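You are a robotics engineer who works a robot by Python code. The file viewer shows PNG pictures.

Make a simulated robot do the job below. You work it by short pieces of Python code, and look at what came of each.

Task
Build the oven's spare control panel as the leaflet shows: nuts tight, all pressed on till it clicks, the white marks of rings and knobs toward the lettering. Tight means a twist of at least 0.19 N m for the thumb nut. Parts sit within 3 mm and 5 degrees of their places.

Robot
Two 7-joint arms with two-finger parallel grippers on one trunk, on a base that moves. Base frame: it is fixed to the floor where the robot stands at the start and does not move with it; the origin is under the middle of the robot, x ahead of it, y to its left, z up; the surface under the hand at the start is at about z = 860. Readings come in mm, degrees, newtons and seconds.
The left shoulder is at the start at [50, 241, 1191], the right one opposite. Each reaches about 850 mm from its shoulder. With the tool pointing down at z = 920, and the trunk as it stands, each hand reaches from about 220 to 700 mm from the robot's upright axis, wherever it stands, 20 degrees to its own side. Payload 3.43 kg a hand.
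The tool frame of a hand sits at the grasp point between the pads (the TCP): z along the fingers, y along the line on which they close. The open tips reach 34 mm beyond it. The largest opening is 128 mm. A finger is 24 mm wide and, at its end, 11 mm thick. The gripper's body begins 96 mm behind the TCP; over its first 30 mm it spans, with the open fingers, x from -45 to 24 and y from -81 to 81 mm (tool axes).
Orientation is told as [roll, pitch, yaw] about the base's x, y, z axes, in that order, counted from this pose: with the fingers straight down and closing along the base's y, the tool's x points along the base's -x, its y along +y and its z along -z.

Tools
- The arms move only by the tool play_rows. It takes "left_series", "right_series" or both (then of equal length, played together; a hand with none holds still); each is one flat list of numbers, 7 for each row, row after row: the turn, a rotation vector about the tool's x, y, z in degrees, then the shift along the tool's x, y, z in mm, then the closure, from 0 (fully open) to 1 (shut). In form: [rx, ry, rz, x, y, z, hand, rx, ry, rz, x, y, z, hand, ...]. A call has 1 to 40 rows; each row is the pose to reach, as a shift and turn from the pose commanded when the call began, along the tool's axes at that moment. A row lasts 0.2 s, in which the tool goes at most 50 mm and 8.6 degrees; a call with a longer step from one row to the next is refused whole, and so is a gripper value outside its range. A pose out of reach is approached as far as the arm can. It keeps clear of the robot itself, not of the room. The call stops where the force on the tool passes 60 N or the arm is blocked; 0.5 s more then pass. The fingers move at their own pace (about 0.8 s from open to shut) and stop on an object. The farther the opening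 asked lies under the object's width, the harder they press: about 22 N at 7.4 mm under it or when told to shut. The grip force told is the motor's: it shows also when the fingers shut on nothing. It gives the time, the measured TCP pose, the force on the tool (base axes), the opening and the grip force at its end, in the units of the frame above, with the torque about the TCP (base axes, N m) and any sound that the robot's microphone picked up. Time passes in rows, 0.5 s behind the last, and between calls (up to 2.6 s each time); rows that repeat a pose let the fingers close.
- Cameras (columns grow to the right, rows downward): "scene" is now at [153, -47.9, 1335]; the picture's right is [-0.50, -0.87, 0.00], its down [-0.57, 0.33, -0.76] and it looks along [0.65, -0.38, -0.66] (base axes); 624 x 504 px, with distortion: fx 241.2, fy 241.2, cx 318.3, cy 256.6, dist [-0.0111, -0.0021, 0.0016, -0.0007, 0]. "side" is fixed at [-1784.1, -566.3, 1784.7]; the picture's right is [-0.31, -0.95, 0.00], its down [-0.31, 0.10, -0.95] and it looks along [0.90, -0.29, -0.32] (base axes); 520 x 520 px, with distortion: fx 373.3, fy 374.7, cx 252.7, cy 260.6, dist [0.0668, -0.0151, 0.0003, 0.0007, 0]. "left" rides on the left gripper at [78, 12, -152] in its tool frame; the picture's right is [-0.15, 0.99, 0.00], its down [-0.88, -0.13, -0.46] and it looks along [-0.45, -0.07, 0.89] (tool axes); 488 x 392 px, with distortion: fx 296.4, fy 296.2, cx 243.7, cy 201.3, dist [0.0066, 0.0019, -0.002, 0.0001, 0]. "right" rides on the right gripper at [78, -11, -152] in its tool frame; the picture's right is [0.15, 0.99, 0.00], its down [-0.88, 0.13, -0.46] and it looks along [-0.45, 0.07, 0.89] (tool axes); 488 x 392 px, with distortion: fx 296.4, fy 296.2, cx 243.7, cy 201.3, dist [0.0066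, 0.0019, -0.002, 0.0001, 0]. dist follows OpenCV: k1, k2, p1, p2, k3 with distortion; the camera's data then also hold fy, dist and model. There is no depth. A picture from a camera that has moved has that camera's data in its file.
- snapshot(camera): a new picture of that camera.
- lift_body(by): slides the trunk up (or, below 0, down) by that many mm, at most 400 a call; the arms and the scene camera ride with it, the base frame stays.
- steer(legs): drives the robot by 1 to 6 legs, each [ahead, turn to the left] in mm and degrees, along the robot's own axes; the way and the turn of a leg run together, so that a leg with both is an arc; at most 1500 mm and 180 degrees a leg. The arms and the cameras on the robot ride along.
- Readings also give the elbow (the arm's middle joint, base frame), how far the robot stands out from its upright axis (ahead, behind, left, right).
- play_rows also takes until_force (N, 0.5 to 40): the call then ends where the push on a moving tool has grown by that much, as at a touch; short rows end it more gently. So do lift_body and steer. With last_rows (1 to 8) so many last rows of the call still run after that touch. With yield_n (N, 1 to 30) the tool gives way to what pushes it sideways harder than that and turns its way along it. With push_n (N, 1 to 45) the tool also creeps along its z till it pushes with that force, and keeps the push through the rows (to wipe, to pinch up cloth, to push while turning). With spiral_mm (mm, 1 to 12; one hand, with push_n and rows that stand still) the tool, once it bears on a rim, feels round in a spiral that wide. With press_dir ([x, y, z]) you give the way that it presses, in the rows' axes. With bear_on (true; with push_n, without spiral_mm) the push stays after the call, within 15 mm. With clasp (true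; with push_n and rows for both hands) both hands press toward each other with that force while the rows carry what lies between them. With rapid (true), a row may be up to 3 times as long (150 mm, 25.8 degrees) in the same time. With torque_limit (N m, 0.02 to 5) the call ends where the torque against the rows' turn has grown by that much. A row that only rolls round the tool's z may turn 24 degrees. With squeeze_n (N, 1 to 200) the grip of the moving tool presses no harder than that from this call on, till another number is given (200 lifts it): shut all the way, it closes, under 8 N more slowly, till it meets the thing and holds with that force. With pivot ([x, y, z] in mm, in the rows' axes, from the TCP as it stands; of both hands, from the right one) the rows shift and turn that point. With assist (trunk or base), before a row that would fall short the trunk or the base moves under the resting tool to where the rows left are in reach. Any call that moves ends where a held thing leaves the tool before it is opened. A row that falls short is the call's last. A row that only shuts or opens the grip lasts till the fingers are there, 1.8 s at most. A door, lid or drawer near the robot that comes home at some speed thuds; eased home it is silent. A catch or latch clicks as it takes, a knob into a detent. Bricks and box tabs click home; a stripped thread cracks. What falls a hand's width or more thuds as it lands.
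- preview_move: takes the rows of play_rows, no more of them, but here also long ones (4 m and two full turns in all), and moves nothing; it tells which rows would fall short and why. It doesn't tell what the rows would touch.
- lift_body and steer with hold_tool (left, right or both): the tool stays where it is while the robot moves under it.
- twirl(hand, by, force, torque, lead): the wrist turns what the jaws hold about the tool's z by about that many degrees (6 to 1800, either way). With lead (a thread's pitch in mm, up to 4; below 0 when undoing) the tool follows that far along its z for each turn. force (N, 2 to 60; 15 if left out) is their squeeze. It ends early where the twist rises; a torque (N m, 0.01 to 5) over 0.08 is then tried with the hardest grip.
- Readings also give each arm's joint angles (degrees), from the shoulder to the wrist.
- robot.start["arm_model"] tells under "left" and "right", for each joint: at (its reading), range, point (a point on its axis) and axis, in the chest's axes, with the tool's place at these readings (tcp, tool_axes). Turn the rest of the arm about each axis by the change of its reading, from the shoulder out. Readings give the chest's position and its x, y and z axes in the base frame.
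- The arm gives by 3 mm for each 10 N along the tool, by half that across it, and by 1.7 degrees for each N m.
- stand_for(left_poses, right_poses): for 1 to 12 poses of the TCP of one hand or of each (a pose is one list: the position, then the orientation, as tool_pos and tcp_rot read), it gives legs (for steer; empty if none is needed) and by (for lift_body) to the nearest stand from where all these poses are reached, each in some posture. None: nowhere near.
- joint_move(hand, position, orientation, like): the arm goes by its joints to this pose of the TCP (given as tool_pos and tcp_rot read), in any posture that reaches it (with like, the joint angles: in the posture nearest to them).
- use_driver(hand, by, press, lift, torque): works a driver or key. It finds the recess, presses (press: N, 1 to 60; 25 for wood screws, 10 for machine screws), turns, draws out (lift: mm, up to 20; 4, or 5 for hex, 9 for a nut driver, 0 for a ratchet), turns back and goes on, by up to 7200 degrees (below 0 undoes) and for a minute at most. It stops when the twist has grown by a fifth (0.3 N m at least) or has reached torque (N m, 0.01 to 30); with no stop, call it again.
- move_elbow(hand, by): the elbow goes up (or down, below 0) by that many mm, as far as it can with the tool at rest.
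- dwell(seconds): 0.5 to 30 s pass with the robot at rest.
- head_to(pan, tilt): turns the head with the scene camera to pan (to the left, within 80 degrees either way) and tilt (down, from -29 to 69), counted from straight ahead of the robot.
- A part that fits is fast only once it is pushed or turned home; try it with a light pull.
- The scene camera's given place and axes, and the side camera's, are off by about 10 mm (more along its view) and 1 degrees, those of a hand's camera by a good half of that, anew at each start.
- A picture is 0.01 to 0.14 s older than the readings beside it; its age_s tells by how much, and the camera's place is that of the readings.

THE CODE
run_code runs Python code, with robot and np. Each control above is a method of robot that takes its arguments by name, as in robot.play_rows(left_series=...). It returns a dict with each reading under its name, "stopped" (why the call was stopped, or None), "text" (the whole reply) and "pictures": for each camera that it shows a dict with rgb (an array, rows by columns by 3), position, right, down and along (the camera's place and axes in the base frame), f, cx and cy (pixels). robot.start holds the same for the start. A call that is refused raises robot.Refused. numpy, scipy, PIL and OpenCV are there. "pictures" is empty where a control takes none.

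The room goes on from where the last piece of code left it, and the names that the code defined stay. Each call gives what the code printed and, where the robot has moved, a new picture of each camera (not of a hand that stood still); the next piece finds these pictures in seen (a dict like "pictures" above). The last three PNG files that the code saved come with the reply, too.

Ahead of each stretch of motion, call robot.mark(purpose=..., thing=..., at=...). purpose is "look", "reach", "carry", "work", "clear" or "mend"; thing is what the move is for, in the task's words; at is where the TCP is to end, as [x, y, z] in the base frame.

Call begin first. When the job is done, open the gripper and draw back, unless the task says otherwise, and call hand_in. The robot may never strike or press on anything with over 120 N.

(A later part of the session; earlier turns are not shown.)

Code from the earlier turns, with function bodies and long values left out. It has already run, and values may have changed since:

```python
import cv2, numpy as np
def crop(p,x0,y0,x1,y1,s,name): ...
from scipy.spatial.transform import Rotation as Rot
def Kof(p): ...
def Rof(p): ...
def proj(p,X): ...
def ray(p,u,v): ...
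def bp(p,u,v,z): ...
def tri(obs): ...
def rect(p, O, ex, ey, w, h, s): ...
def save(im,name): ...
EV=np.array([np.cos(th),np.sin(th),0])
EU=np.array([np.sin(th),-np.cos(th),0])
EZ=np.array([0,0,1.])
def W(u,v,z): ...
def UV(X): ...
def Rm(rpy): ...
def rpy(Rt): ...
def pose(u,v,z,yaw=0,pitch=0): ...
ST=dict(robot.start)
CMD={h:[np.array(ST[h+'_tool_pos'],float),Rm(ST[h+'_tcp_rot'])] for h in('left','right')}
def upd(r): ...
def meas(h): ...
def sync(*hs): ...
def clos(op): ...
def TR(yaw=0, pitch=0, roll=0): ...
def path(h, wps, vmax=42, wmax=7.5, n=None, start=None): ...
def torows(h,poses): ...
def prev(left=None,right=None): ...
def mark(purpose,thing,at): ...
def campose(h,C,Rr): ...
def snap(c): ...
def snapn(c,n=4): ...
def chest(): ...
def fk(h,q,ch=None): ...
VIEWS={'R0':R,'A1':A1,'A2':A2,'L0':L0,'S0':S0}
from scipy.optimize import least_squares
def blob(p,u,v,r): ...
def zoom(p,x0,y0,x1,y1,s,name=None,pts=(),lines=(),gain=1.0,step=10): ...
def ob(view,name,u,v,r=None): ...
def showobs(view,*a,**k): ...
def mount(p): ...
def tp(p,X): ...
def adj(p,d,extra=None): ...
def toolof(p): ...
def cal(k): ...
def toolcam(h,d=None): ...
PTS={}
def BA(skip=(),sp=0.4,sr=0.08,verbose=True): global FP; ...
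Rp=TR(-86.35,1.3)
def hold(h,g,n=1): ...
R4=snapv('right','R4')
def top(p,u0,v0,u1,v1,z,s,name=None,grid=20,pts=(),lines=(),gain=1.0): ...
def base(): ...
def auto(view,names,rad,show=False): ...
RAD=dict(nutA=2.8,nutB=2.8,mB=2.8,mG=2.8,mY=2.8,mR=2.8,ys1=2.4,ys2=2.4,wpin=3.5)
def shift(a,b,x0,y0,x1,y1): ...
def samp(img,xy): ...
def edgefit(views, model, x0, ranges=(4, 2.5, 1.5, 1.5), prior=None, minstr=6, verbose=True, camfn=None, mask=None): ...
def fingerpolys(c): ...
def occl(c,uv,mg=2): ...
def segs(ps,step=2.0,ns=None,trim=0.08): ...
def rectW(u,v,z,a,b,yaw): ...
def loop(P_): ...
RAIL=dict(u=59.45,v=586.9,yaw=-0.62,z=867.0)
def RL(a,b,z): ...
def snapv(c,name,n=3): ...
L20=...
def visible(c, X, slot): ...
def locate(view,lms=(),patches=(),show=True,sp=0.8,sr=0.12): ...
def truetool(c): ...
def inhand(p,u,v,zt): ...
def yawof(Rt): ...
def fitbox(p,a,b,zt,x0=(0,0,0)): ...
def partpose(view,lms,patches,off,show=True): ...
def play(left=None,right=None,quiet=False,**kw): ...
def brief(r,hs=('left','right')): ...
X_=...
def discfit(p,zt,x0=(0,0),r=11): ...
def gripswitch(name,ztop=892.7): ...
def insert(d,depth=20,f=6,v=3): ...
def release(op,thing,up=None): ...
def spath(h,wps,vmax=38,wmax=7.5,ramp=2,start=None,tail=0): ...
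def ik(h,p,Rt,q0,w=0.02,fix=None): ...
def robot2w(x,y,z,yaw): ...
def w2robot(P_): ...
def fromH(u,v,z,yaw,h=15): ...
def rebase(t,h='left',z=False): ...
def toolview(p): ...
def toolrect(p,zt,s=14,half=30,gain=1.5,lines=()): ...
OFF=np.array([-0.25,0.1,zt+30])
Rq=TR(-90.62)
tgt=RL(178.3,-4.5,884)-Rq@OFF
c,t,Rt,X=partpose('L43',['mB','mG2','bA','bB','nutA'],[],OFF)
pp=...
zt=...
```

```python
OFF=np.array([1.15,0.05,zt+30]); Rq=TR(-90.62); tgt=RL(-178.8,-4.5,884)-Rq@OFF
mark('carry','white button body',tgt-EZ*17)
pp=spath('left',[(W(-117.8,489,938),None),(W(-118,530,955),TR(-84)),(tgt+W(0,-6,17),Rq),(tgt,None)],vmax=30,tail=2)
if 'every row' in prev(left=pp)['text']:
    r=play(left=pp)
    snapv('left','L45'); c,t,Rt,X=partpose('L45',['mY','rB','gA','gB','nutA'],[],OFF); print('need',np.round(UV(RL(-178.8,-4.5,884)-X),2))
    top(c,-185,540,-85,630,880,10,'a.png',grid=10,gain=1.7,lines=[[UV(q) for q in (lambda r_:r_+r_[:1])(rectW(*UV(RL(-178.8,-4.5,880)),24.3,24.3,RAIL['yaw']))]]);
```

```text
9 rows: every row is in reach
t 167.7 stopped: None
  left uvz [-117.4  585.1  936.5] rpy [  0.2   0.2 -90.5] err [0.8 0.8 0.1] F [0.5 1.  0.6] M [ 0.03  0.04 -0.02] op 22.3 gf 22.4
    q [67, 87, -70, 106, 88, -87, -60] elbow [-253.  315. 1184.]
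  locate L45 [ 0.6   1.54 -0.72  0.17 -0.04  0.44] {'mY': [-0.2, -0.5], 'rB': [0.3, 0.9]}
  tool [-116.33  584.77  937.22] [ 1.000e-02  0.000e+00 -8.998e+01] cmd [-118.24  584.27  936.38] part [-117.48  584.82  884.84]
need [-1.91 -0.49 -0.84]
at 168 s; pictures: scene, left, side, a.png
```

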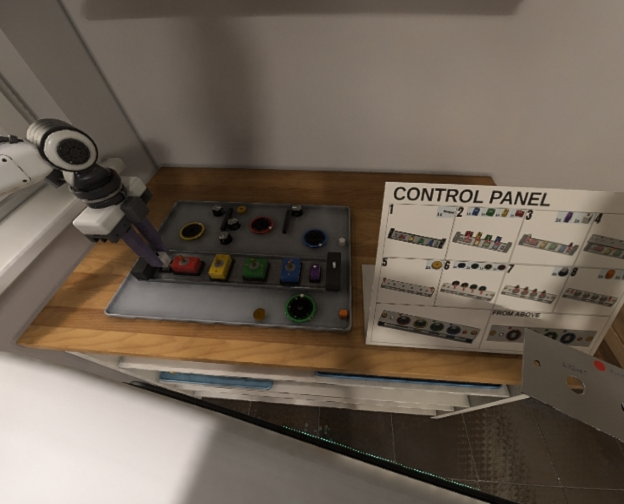

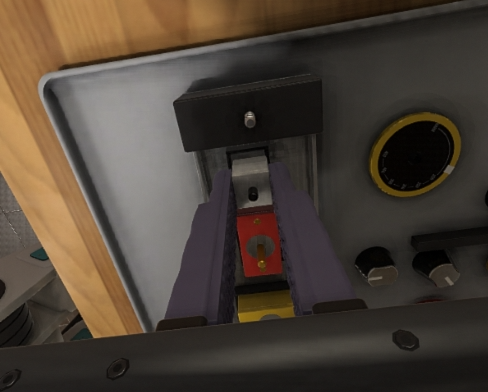

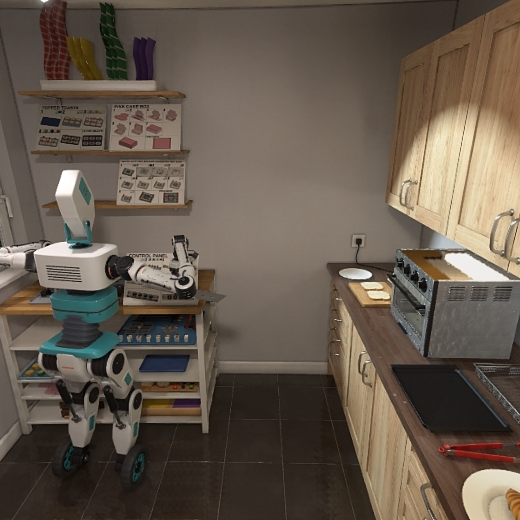

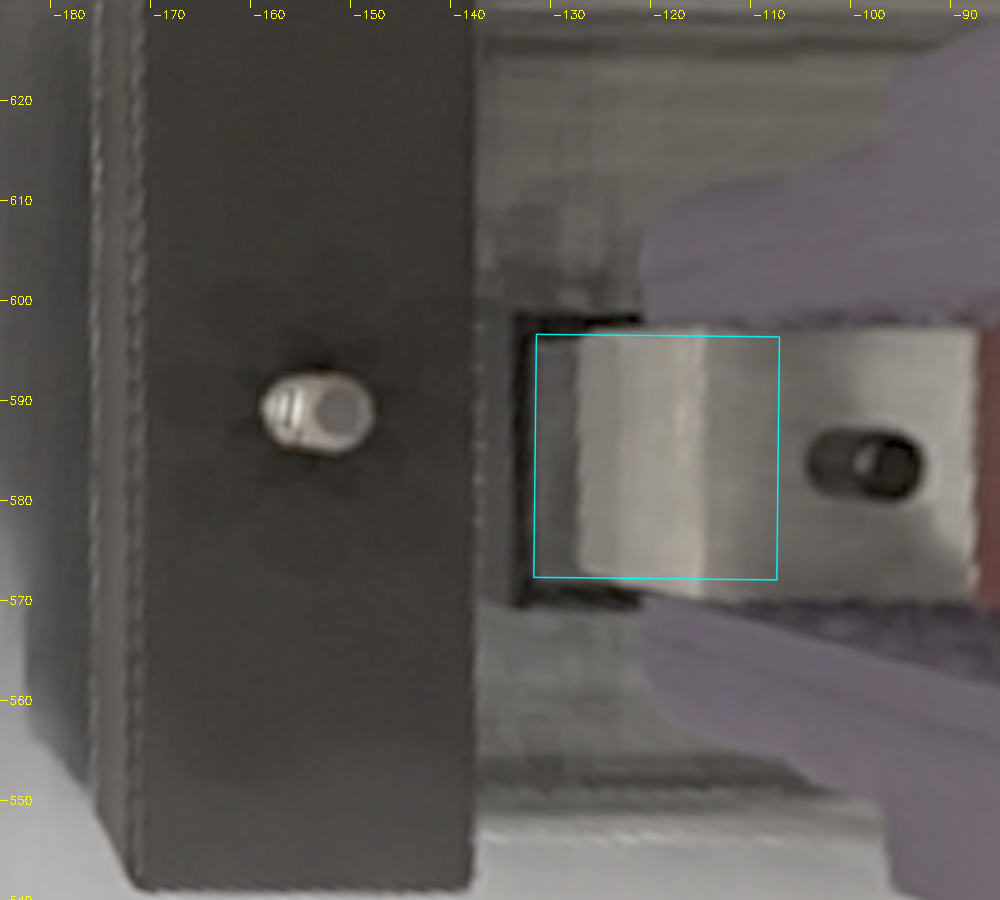

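```python
mark('work','white button body',tgt-EZ*17)
r=insert((-1.8,-0.9),depth=22)
snapv('left','L46'); c,t,Rt,X=partpose('L46',['mY'],[],OFF)
```

```text
t 170.2 stopped: stopped in row 9 (left hand): the force on the tool changed by as much as was asked; the c
  left uvz [-118.1  584.1  918.7] rpy [  0.2   0.  -90.6] err [1.9 0.7 0. ] F [ 3.  -0.4  1.2] M [-0.   -0.09  0.04] op 22.3 gf 22.6
    q [65, 87, -71, 106, 87, -84, -60] elbow [-255.  316. 1187.]
  locate L46 [ 0.56 -0.06 -0.41 -0.01 -0.07  0.  ] {'mY': [0.1, -0.0]}
  tool [-118.97  584.23  919.18] [  0.14  -0.12 -90.44] cmd [-120.04  583.37  918.7 ] part [-120.01  584.41  866.8 ]
at 170 s; pictures: scene, left, side
```

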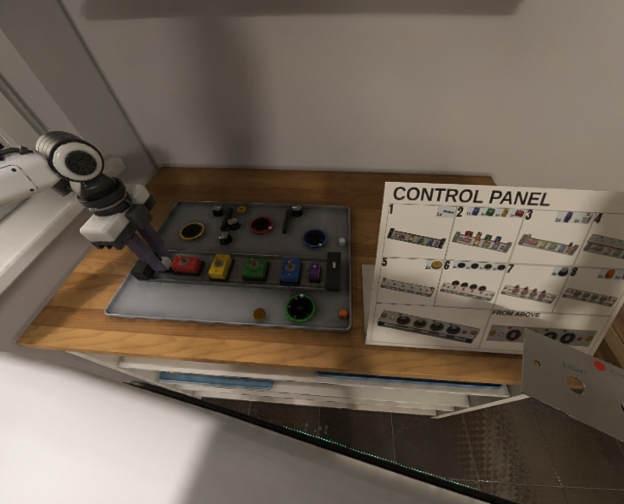

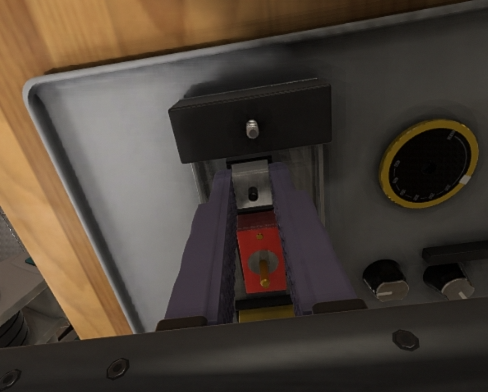

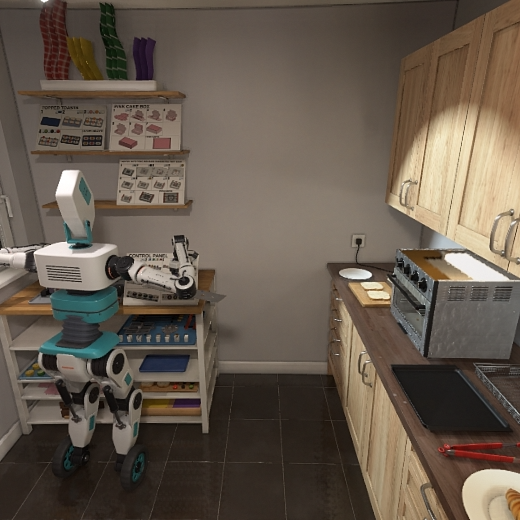

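```python
rebase(t)
release(34,'white button body')
r=play(left=spath('left',[(W(-119,584.3,960),None,clos(36)),(W(-150,582,1035),TR(-90),clos(128))]))
snapv('left','L47',4)
zoom(VIEWS['L47'],100,0,420,320,4.2,name='a.png',gain=1.4)
wp=[(W(570,378,1035),TR(88)),(W(400,432,1020),TR(90)),(W(260,465,1000),TR(90))]
pp=spath('right',wp,vmax=36,wmax=6)
def platecheck(pp):
    m=1e9; mt=1e9
    for p,Rr,g in pp:
        cs=np.array([p+Rr@[x,y,30] for x in np.linspace(-238,238,30) for y in(-45,45)]); uv=np.array([UV(c_) for c_ in cs])
        k=(uv[:,0]>330)&(uv[:,0]<780)
        if k.any(): m=min(m,(432+(uv[k,2]-861)*0.555-uv[k,1]).min())
        rb=w2robot(cs); mt=min(mt,np.hypot(rb[:,0],rb[:,1]).min())
    print('leaflet gap',round(m),'from axis',round(mt))
platecheck(pp); prev(right=pp)
def fromH(u,v,z,yaw,h=15):
    d=np.array([u,v])-base()[0]; hr=np.radians(h); return robot2w(d@[-np.sin(hr),np.cos(hr)],d@[-np.cos(hr),-np.sin(hr)],z,yaw-h)
for h_ in (15,20,25):
    prev(right=spath('right',wp+[fromH(260,465,1000,90,h_),fromH(80,540,980,90,h_),fromH(59,587,970,89.4,h_),fromH(59,587,928,89.4,h_)],vmax=45))
```

```text
t 172.9 stopped: None
  left uvz [-150.3  582.1 1035. ] rpy [  0.3  -0.  -90.2] err [-0.3  0.1  0. ] F [ 0.5 -1.   0.2] M [-0.02  0.02  0.  ] op 127.9 gf 0.0
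    q [74, 88, -60, 102, 93, -103, -65] elbow [-256.  310. 1198.]
leaflet gap -18 from axis 225
17 rows: right hand would fall short: row 11, 12, 13, 14, 15, 16, 17 (row 11: joint 1, 2 at its end (1 is at the shoulder); short by 4.0 mm and 0.0 degrees; another posture of the arm reaches the last pose; with assist the robot looks for a place from which the rows are in reach)
25 rows: right hand would fall short: row 9, 10, 11, 12, 13, 14, 15, 16, 17, 18, 19, 20, 21, 22, 23, 24, 25 (row 9: joint 1, 2 at its end (1 is at the shoulder); short by 6.0 mm and 0.0 degrees; another posture of the arm reaches the last pose; with assist the robot looks for a place from which the rows are in reach)
25 rows: right hand would fall short: row 9, 10, 11, 12, 13, 14, 15, 16, 18, 19, 20, 21, 22, 23, 24, 25 (row 9: joint 1, 2 at its end (1 is at the shoulder); short by 18.0 mm and 0.0 degrees; another posture of the arm reaches the last pose; with assist the robot looks for a place from which the rows are in reach)
26 rows: right hand would fall short: row 9, 10, 11, 12, 13, 14, 15, 16, 20, 21, 22, 23, 24, 25, 26 (row 9: joint 1, 2 at its end (1 is at the shoulder); short by 15.0 mm and 0.0 degrees; another posture of the arm reaches the last pose; with assist the robot looks for a place from which the rows are in reach)
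at 173 s; pictures: scene, left, side, a.png
```

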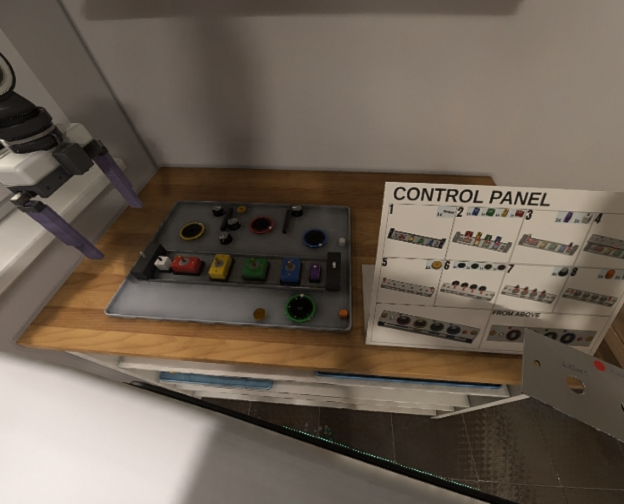

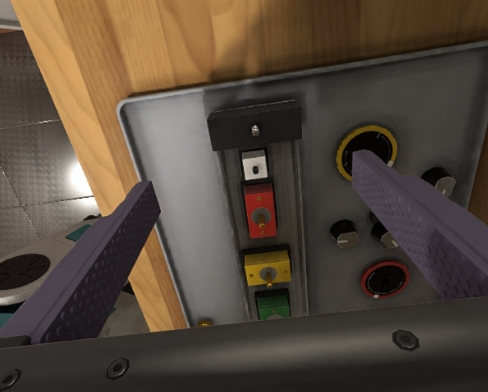

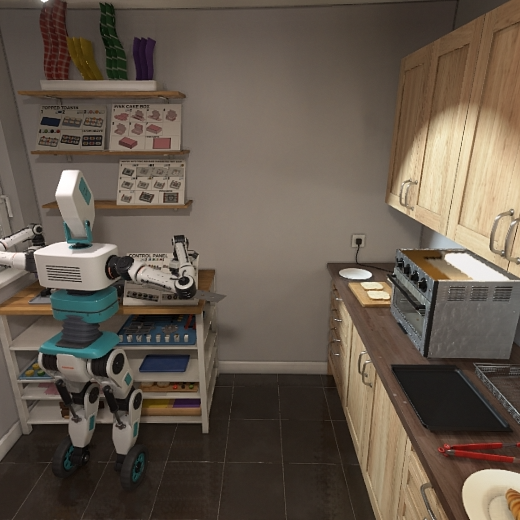

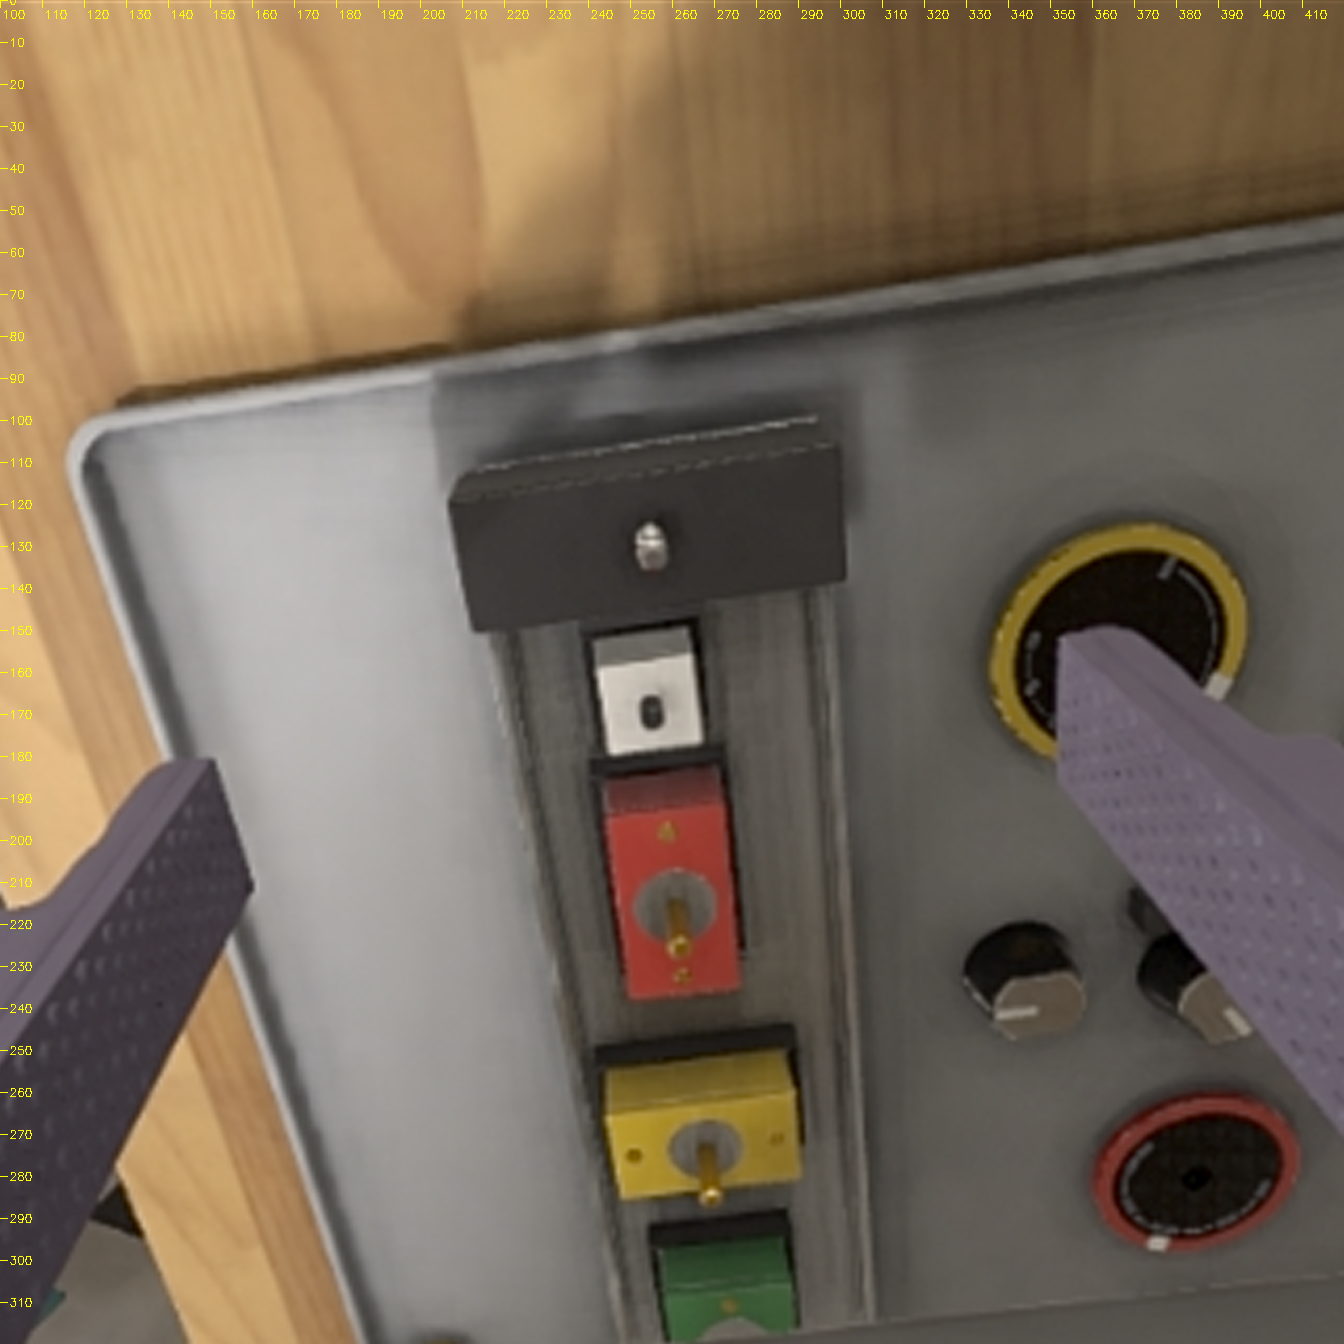

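```python
q0=np.array(ST['right_joint angles']); print(q0)
def jcheck(h,q0,q1,n=11):
    pp=[fk(h,q0+(q1-q0)*s)[:2]+(1,) for s in np.linspace(0,1,n)]
    platecheck(pp); print('  tilt',np.round(max(np.degrees(np.arccos(-x[1][2,2])) for x in pp)),'zmin',round(min(x[0][2] for x in pp)))
cands=[]
for u,v,z,yw in[(690,350,1020,80),(600,390,1030,88),(400,432,1035,90)]:
    for q1 in (45,90):
        q,e=ik('right',W(u,v,z),TR(yw),[q1,70,28-q1,130,100,-105,-40]); print((u,v,z,yw),np.round(q),round(e,2)); jcheck('right',q0,q); cands.append(((u,v,z,yw),q))
```

```text
[ -51.5   73.    78.8  134.4  101.2 -115.6  -44.2]
(690, 350, 1020, 80) [  37.   89.  -24.  131.   99. -101.  -49.] 0.01
leaflet gap 68 from axis 275
code75:5: RuntimeWarning: invalid value encountered in arccos
  platecheck(pp); print('  tilt',np.round(max(np.degrees(np.arccos(-x[1][2,2])) for x in pp)),'zmin',round(min(x[0][2] for x in pp)))
  tilt 4.0 zmin 1020
(690, 350, 1020, 80) [  83.   90.  -69.  131.   99. -100.  -49.] 0.01
leaflet gap 68 from axis 265
  tilt 5.0 zmin 1020
(600, 390, 1030, 88) [  63.   63.  -43.  132.   96. -114.  -34.] 0.02
leaflet gap 66 from axis 245
  tilt 11.0 zmin 1015
(600, 390, 1030, 88) [  84.   69.  -67.  132.  100. -104.  -35.] 0.0
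leaflet gap 66 from axis 241
  tilt 12.0 zmin 1021
(400, 432, 1035, 90) [  78.   22.  -63.  121.   92. -114.   -4.] 0.02
leaflet gap 13 from axis 260
  tilt 32.0 zmin 984
(400, 432, 1035, 90) [  90.   26.  -75.  121.   98. -103.   -5.] 0.01
leaflet gap 19 from axis 255
  tilt 34.0 zmin 999
at 173 s; pictures: none, as the robot has not moved
```

```python
mark('carry','face plate',W(59,587,930))
(u,v,z,yw),q=cands[1]
try:
    r=upd(robot.joint_move(hand='right',position=[float(x) for x in W(u,v,z)],orientation=[float(x) for x in rpy(TR(yw))],like=[float(x) for x in q])); sync('right'); brief(r,['right'])
    snapv('right','R6'); print(shift(R4,VIEWS['R6'],195,5,235,40),shift(R4,VIEWS['R6'],185,205,210,272))
except robot.Refused as e: print('refused',e)
```

```text
refused it found no way there; nothing moved
at 173 s; pictures: scene, side
```

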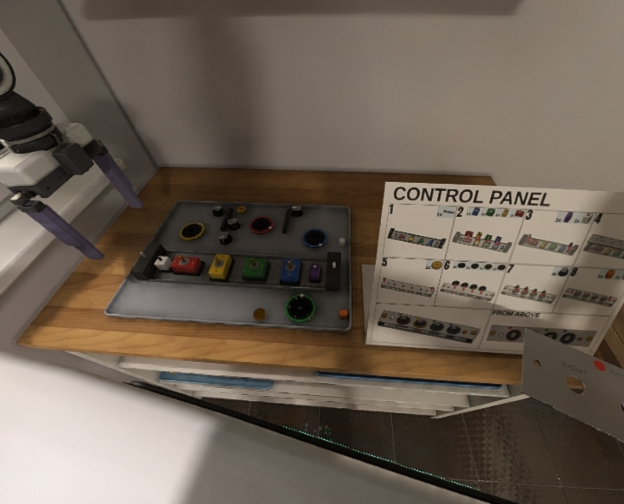

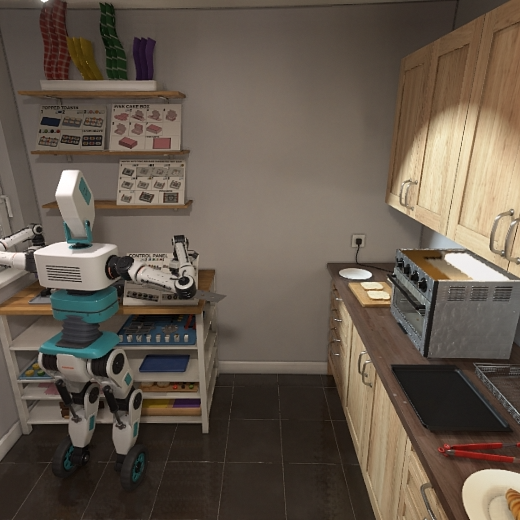

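```python
def short(h,pp):
    r=robot.preview_move(**{h+'_series':torows(h,pp[:40])}); return len(pp),r['text'][:150]
for z in (1010,980,950,925):
  for (ua,va) in ((700,300),(700,350)):
    wp=[(W(ua,va,z),TR(76)),(W(570,380,z),TR(89)),(W(430,392,z+10),TR(90)),(W(280,425,1010),TR(90))]
    pp=spath('right',wp,vmax=25,wmax=6); print(z,ua,va,short('right',pp))
```

```text
1010 700 300 (23, 'right hand would fall short: row 17, 18, 19, 20, 21, 22, 23 (row 17: joint 1, 2 at its end (1 is at the shoulder); short by 23.0 mm and 0.0 degrees; a')
1010 700 350 (23, 'right hand would fall short: row 17, 18, 19, 20, 21, 22, 23 (row 17: joint 1, 2 at its end (1 is at the shoulder); short by 19.0 mm and 0.0 degrees; a')
980 700 300 (24, 'right hand would fall short: row 17, 18, 19, 20, 21, 22, 23, 24 (row 17: joint 1, 2 at its end (1 is at the shoulder); short by 5.0 mm and 0.0 degrees')
980 700 350 (24, 'right hand would fall short: row 18, 19, 20, 21, 22, 23, 24 (row 18: joint 1, 2 at its end (1 is at the shoulder); short by 27.0 mm and 0.0 degrees; a')
950 700 300 (25, 'right hand would fall short: row 18, 19, 20, 21, 22, 23, 24, 25 (row 18: joint 1, 2 at its end (1 is at the shoulder); short by 20.0 mm and 0.0 degree')
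950 700 350 (25, 'right hand would fall short: row 18, 19, 20, 21, 22, 23, 24, 25 (row 18: joint 1, 2 at its end (1 is at the shoulder); short by 18.0 mm and 0.0 degree')
925 700 300 (26, 'right hand would fall short: row 18, 19, 20, 21, 22, 23, 24, 25, 26 (row 18: joint 1, 2 at its end (1 is at the shoulder); short by 12.0 mm and 0.0 de')
925 700 350 (27, 'right hand would fall short: row 19, 20, 21, 22, 23, 24, 25, 26, 27 (row 19: joint 1, 2 at its end (1 is at the shoulder); short by 19.0 mm and 0.0 de')
at 173 s; pictures: scene, side
```

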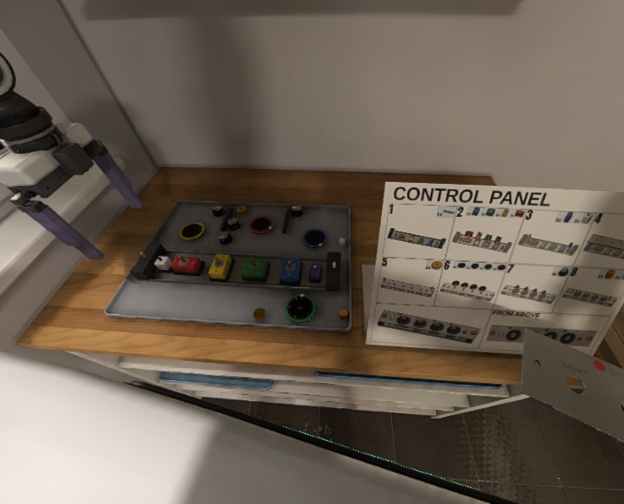

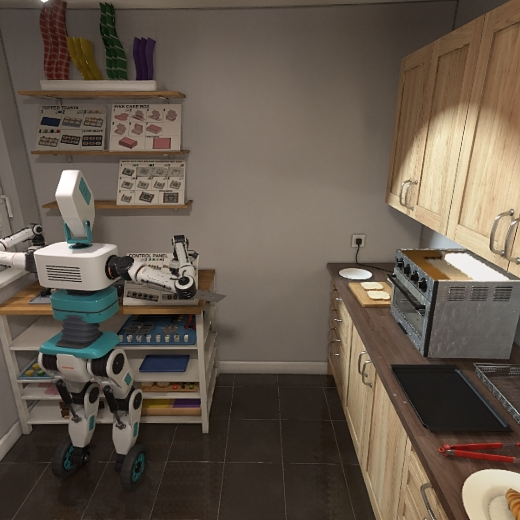

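```python
pp=spath('right',[(W(700,332,978),TR(78))],vmax=25,wmax=6); platecheck(pp)
r=play(right=pp)
q0=np.array(ST['right_joint angles'])
q,e=ik('right',W(670,352,985),TR(82),[80,85,-65,131,99,-97,-49]); print(np.round(q),e); jcheck('right',q0,q)
try:
    r=upd(robot.joint_move(hand='right',position=[float(x) for x in W(670,352,985)],orientation=[float(x) for x in rpy(TR(82))],like=[float(x) for x in q])); sync('right'); brief(r,['right'])
except robot.Refused as e: print('refused',e)
snapv('right','R6'); print(shift(R4,VIEWS['R6'],195,5,235,40),shift(R4,VIEWS['R6'],185,205,210,272))
```

```text
leaflet gap 55 from axis 283
t 174.5 stopped: None
  right uvz [700.8 332.8 977.2] rpy [ 0.   0.2 77.8] err [ 0.8  0.8 -0.8] F [ 0.7  0.2 -2.9] M [-0.01  0.01  0.  ] op 87.7 gf 21.6
    q [-52, 84, 59, 133, 92, -98, -51] elbow [ 819.   61. 1175.]
[ 76.  88. -69. 134.  94. -95. -47.] 0.001569104989566852
leaflet gap 54 from axis 264
  tilt 2.0 zmin 976
t 178.9 stopped: None
  right uvz [669.8 352.5 984.4] rpy [ 0.  -0.1 82.1] err [0. 0. 0.] F [-0.1 -0.3 -3.1] M [ 0.02  0.01 -0.01] op 87.7 gf 22.5
    q [54, 87, -48, 134, 93, -95, -48] elbow [ 824.   95. 1193.]
(array([-1.36, -0.14]), 0.708) (array([-0.06,  0.11]), 0.756)
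at 179 s; pictures: scene, right, side
```

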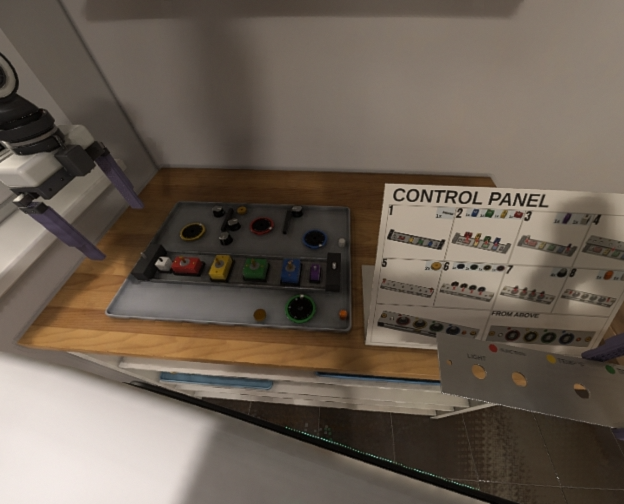

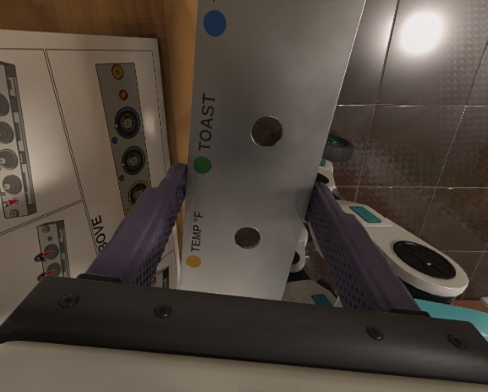

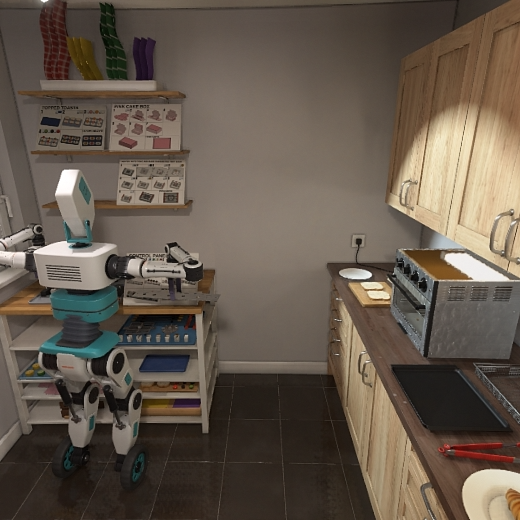

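```python
def armgap(h,q=None,ch=None):
    q=ST[h+'_joint angles'] if q is None else q; a,b,pts=fk(h,q,ch); chain=[pts[1],pts[3],pts[5],a-b[:,2]*96]
    Ps=np.vstack([chain[i]+np.outer(np.linspace(0,1,20),chain[i+1]-chain[i]) for i in range(3)]); uv=np.c_[Ps@EU,Ps@EV,Ps[:,2]]
    o=np.array([347,432,861.]); e2=np.array([0,149,264.]); L2=np.linalg.norm(e2); e2/=L2
    s=np.clip((uv-o)@e2,0,L2); t=np.clip(uv[:,0]-347,0,420); return round(float(np.linalg.norm(uv-(o+np.outer(s,e2)+np.outer(t,[1,0,0])),axis=1).min()))
wp=[(W(560,388,1000),TR(89)),(W(400,410,1010),TR(90)),(W(270,420,1012),TR(90))]
pp=spath('right',wp,vmax=32,wmax=6); platecheck(pp)
if 'every row' in prev(right=pp)['text']:
    r=play(right=pp); print('arm axis to leaflet',armgap('right'))
    dz=1310-ST['right_elbow'][2]
    r=upd(robot.move_elbow(hand='right',by=float(dz))); brief(r,['right']); print('arm axis to leaflet',armgap('right'))
    for h_ in (12,16,20):
        print(h_,short('right',spath('right',[fromH(270,420,1012,90,h_),fromH(85,440,985,90,h_),fromH(59,587,975,89.4,h_),fromH(59,587,926,89.4,h_)],vmax=40)))
```

```text
leaflet gap 34 from axis 226
15 rows: every row is in reach
t 182.3 stopped: None
  right uvz [ 270.   420.6 1012.7] rpy [ 0.2 -0.1 89.7] err [0.  0.6 0.7] F [-0.2  0.6 -3.3] M [-0.02  0.05  0.  ] op 87.7 gf 22.1
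    q [90, 2, -81, 109, 93, -98, 6] elbow [ 568.  433. 1202.]
arm axis to leaflet 152
t 183.6 stopped: None
  right uvz [ 270.4  420.5 1012.7] rpy [ 0.2 -0.1 89.7] err [0.4 0.5 0.7] F [-0.2  0.8 -2.1] M [-0.    0.01  0.  ] op 87.7 gf 22.4
    q [110, 2, -97, 109, 108, -78, 3] elbow [ 565.  414. 1309.]
arm axis to leaflet 151
12 (16, 'every row is in reach')
16 (17, 'every row is in reach')
20 (17, 'every row is in reach')
at 184 s; pictures: scene, right, side
```

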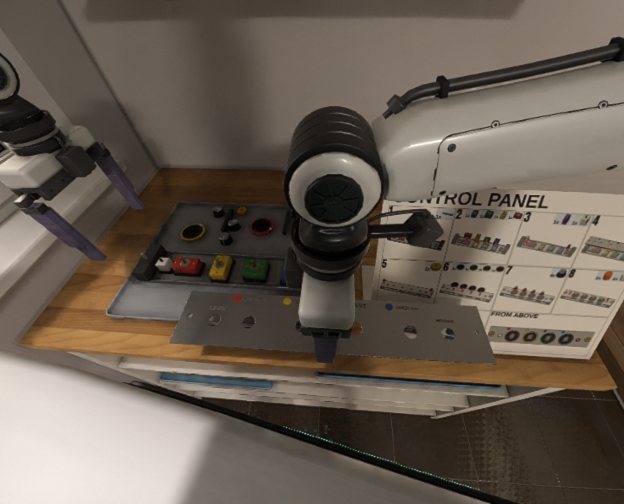

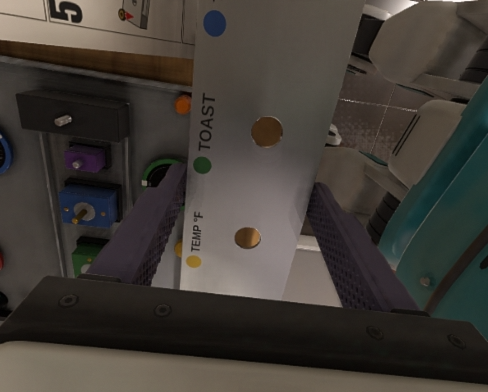

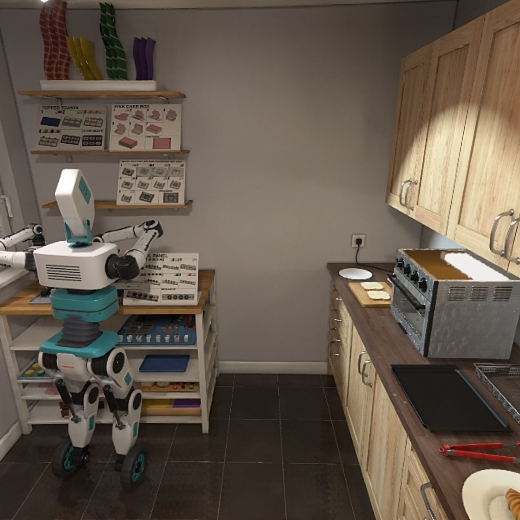

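```python
r=upd(robot.steer(legs=[[0,24.4]],hold_tool='both')); sync(); brief(r); print(base(),'arm axis to leaflet',armgap('right'))
snapv('right','R7',4); snapv('left','L48',4)
# plate in the right hand: marks measured in the tool frame
p=VIEWS['R7']; tc=toolview(p)
PM={n:blob(p,u,v,r_) for n,(u,v,r_) in dict(dB=(215,23,12),dG=(202.5,165,9),dY=(193.5,261.3,7),hG=(267,132,15.5),hY=(248,237.5,12)).items()}
print({n:np.round(x,1) for n,x in PM.items()})
PG=dict(dY=(-69.1,34.35),dG=(12.9,34.35),dB=(94.9,34.35),hY=(-41,-4.5),hG=(41,-4.5),dR=(-151.1,34.35),hR=(-123,-4.5),hB=(123,-4.5),hW=(-178.6,-4.5),hP=(178.6,-4.5),h0=(-220.3,0),h1=(220.3,0))
def platept(x,a,b,dz=0): return x[:3]+Rot.from_rotvec(x[3:6],degrees=True).apply([a,-b,dz])
def res(x): return np.r_[np.concatenate([proj(tc,platept(x,*PG[n]))[0]-PM[n] for n in PM]),(x[2]-28.6)*0.5,x[3]*0.7]
s=least_squares(res,[0,0,28.6,0,0,0]); print(np.round(s.x,2),np.round(s.fun,2)); PX=s.x
```

```text
t 187.8 stopped: None
  left uvz [-148.7  583.8 1033.6] rpy [  0.    0.  -89.8] err [0. 0. 0.] F [ 0.3  0.1 -0.1] M [ 0.01 -0.02 -0.02] op 127.9 gf 0.1
    q [81, 42, -62, 78, 78, -110, -71] elbow [-221.  308. 1172.]
  right uvz [ 270.6  420.4 1012.9] rpy [ 0.   0.  90.2] err [0. 0. 0.] F [-0.2 -0.5 -3.2] M [-0.02  0.05  0.01] op 87.7 gf 21.8
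    q [115, 26, -102, 129, 107, -76, 21] elbow [ 550.  510. 1314.]
(array([272.1, 123.6]), 13.2) arm axis to leaflet 153
{'dB': array([214.2,  23. ]), 'dG': array([201.6, 164.7]), 'dY': array([193.2, 261. ]), 'hG': array([265.8, 131. ]), 'hY': array([245.8, 237.5])}
[ 3.520e+00 -8.000e-02  2.802e+01  3.100e-01 -1.000e-01  1.000e-02] [-0.16  0.23 -0.07 -0.51 -0.42 -0.08  0.09  0.27  0.6  -0.04 -0.29  0.22]
at 188 s; pictures: scene, side
```

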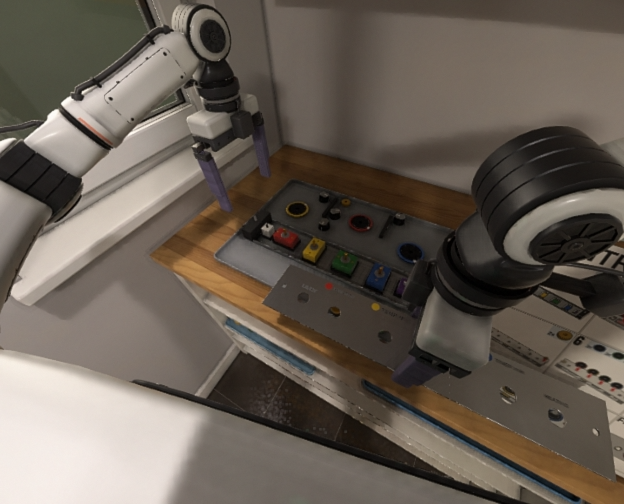

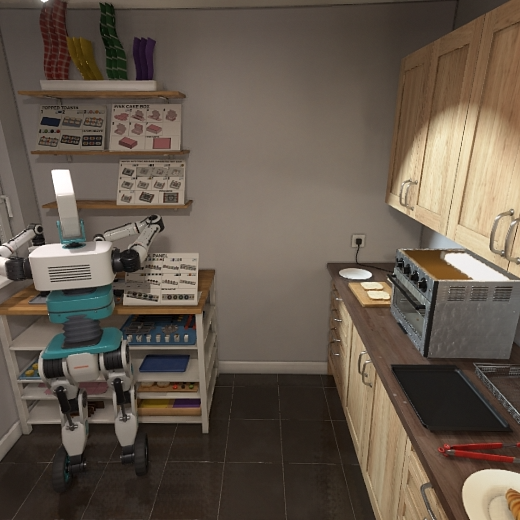

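```python
tc=toolcam('left')
def hgt(p,uv,x0): 
    zs=np.linspace(-20,30,501); e=[abs(inhand(p,*uv,z)[0]-x0) for z in zs]; return zs[np.argmin(e)]
print('shaft height',21.3-hgt(L20,(253.7,206),1.95), 20.55-hgt(VIEWS['L31'],(254.3,210.5),-0.8))
locate('L47',['mR','rA','rB','gA'],[])
for vw,uv in (('L35',(410.5,171.5)),('L45',(250,122.7)),('L47',(255.2,132.3))): print(vw,np.round(UV(bp(cal(vw),*uv,915)),2))
X_,e=tri([(cal('L35'),410.5,171.5),(cal('L45'),250,122.7),(cal('L47'),255.2,132.3)]); print(np.round(UV(X_),2),e)
print(np.round(UV(RL(-220.3,0,0)),2),np.round(UV(RL(220.3,0,0)),2))
save(np.hstack([zoom(VIEWS['L42'],255,220,290,260,16,gain=1.2),zoom(VIEWS['L45'],235,100,270,140,16,gain=1.2)]),'a.png')
Rp=TR(89.38); tgt=RL(0,0,934)-Rp@PX[:3]; print(UV(tgt))
pp=spath('right',[(W(110,432,995),TR(90)),(W(60,500,982),None),(tgt+W(0,-8,12),Rp),(tgt,None)],vmax=30,wmax=6,tail=2); platecheck(pp)
if 'every row' in prev(right=pp)['text']:
    r=play(right=pp); print('arm axis to leaflet',armgap('right'))
    snapv('right','R8',4); snapv('left','L49',4); snapv('scene','S5',4)
    zoom(VIEWS['L49'],130,60,420,320,4.5,name='b.png',gain=1.3); zoom(VIEWS['R8'],0,0,488,320,3,name='c.png',gain=1.3,step=20);
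```

```text
shaft height 20.9 20.349999999999998
Traceback (most recent call last):
  File "code81", line 6, in <module>
    locate('L47',['mR','rA','rB','gA'],[])
    ~~~~~~^^^^^^^^^^^^^^^^^^^^^^^^^^^^^^^^
  File "code46", line 12, in locate
    uv=proj(c,PTS[n]); dist=(PTS[n]-c['position'])@c['along']; r_=max(RAD[n]*c['f']/dist*0.9,1.2)
              ~~~^^^
KeyError: 'rA'
at 188 s; pictures: none, as the robot has not moved
```

```python
def addlm(n,g,views,rad=2.0):
    RAD[n]=rad+0.2; out=[]
    for vw in views:
        c=cal(vw); uv=proj(c,g)[0]; b=blob(VIEWS[vw],uv[0],uv[1],rad*296/((g-c['position'])@c['along'])); out.append(bp(c,*b,g[2]))
    print(n,np.round([UV(o)[:2] for o in out],2).tolist()); PTS[n]=np.mean(out,0)
addlm('rA',RL(-145,-4.5,897.5),['L39','L40'])
addlm('yA',RL(-41,-25.5,897.5),['L41']) if False else None
c=locate('L41',['mB','mR','gA','gB','bB'],[])
addlm('yB',RL(-41,16.5,897.5),['L41'])
c=locate('L47',['mR','rA','rB','gA','yB'],[])
addlm('yA',RL(-41,-25.5,897.5),['L47'])
c=locate('L45',['mY','rA'],[])
for vw,uv in (('L35',(410.5,171.5)),('L45',(250,122.7)),('L47',(255.2,132.3))): print(vw,np.round(UV(bp(cal(vw),*uv,915)),2))
print(np.round(UV(RL(-220.3,0,0)),2),np.round(UV(RL(220.3,0,0)),2))
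ims=[top(cal(vw),-175,575,-145,605,915,14,grid=5,pts=[UV(RL(-220.3,0,0))]) for vw in('L35','L45','L47')]
ims2=[top(cal(vw),265,570,295,600,915,14,grid=5,pts=[UV(RL(220.3,0,0))]) for vw in('L20','L42','L43')]
save(np.vstack([np.hstack(ims),np.hstack(ims2)]),'a.png')
```

```text
rA [[-85.59, 584.14], [-86.16, 584.67]]
  locate L41 [-0.32 -0.35  0.47 -0.07 -0.02  0.  ] {'mB': [0.5, 0.1], 'mR': [-0.3, -0.1], 'gA': [-0.1, 0.4], 'gB': [0.4, -0.5], 'bB': [-0.5, 0.1]}
yB [[18.79, 603.36]]
  locate L47 [ 0.    0.39  0.19 -0.03 -0.02  0.08] {'mR': [0.2, -0.3], 'rA': [-0.1, 0.1], 'rB': [-0.1, 0.1], 'gA': [-0.1, -0.6], 'yB': [0.2, 0.6]}
yA [[17.3, 561.66]]
  locate L45 [ 0.55  0.65 -0.22  0.05 -0.05  0.06] {'mY': [-0.0, -0.1], 'rA': [0.1, 0.2]}
L35 [-159.85  589.67  915.  ]
L45 [-159.75  589.54  915.  ]
L47 [-160.31  589.87  915.  ]
[-160.84  589.28    0.  ] [279.74 584.52   0.  ]
at 188 s; pictures: a.png
```

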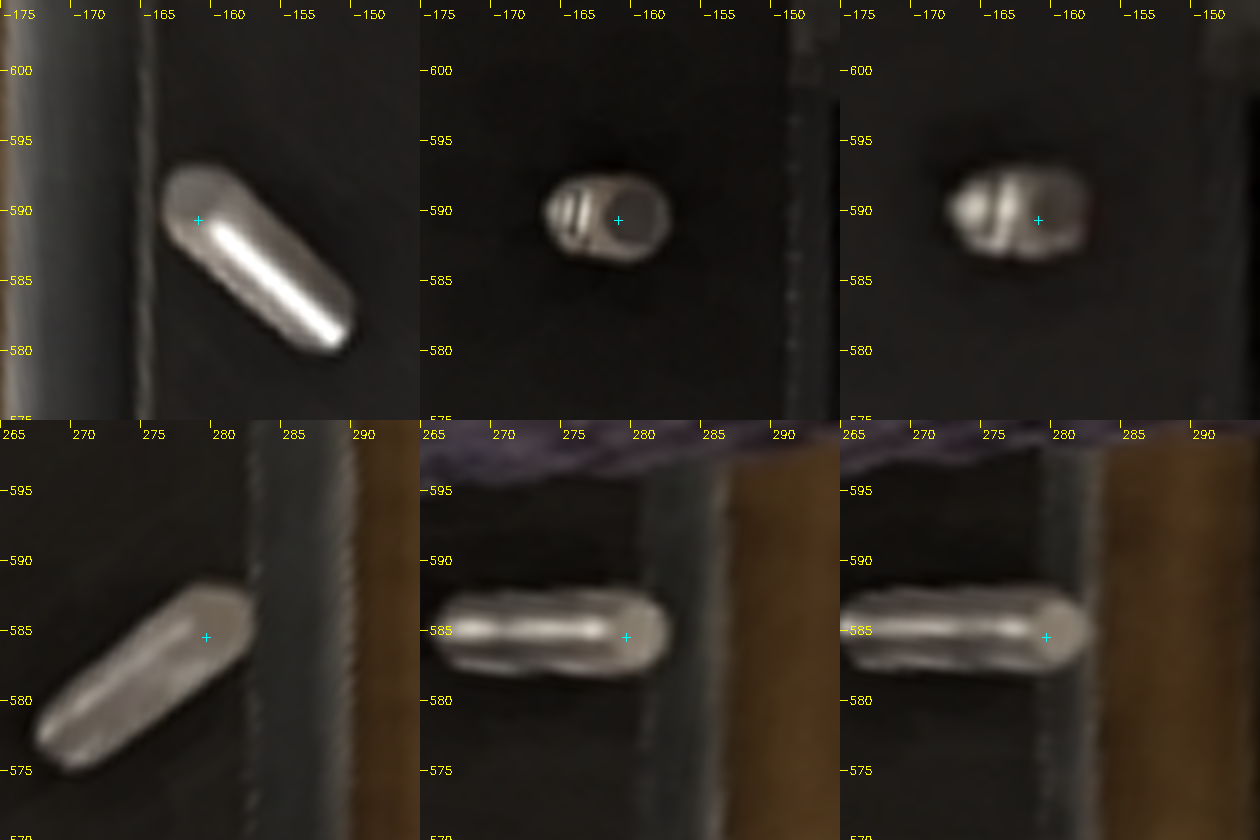

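```python
STUD=dict(L=W(-160.2,589.8,915),R=W(279.9,585.0,915)); PC=(STUD['L']+STUD['R'])/2
PG['h0']=(-220.05,0); PG['h1']=(220.05,0)
Rp=TR(89.375); tgt=PC+EZ*12-Rp@PX[:3]; print(UV(tgt))
pp=spath('right',[(W(105,430,995),TR(90)),(W(60,500,982),None),(tgt+W(0,-8,16),Rp),(tgt,None)],vmax=30,wmax=6,tail=2); platecheck(pp)
if 'every row' in prev(right=pp)['text']:
    r=play(right=pp); print('arm axis to leaflet',armgap('right'))
    snapv('right','R8',4); snapv('left','L49',4); snapv('scene','S5',4)
    zoom(VIEWS['L49'],130,60,420,320,4.5,name='b.png',gain=1.3); zoom(VIEWS['R8'],0,0,488,320,3,name='c.png',gain=1.3,step=20);
```

```text
[ 56.32733235 587.35768959 955.01928865]
leaflet gap 13 from axis 238
16 rows: every row is in reach
t 191.6 stopped: None
  right uvz [ 56.4 586.1 954. ] rpy [-0.2  0.  89.6] err [ 0.  -1.2 -1. ] F [-0.4 -0.7 -3.6] M [0.01 0.   0.01] op 87.7 gf 21.9
    q [97, -13, -105, 53, 106, -81, -13] elbow [ 343.  494. 1231.]
arm axis to leaflet 132
at 192 s; pictures: scene, right, side, b.png, c.png
```

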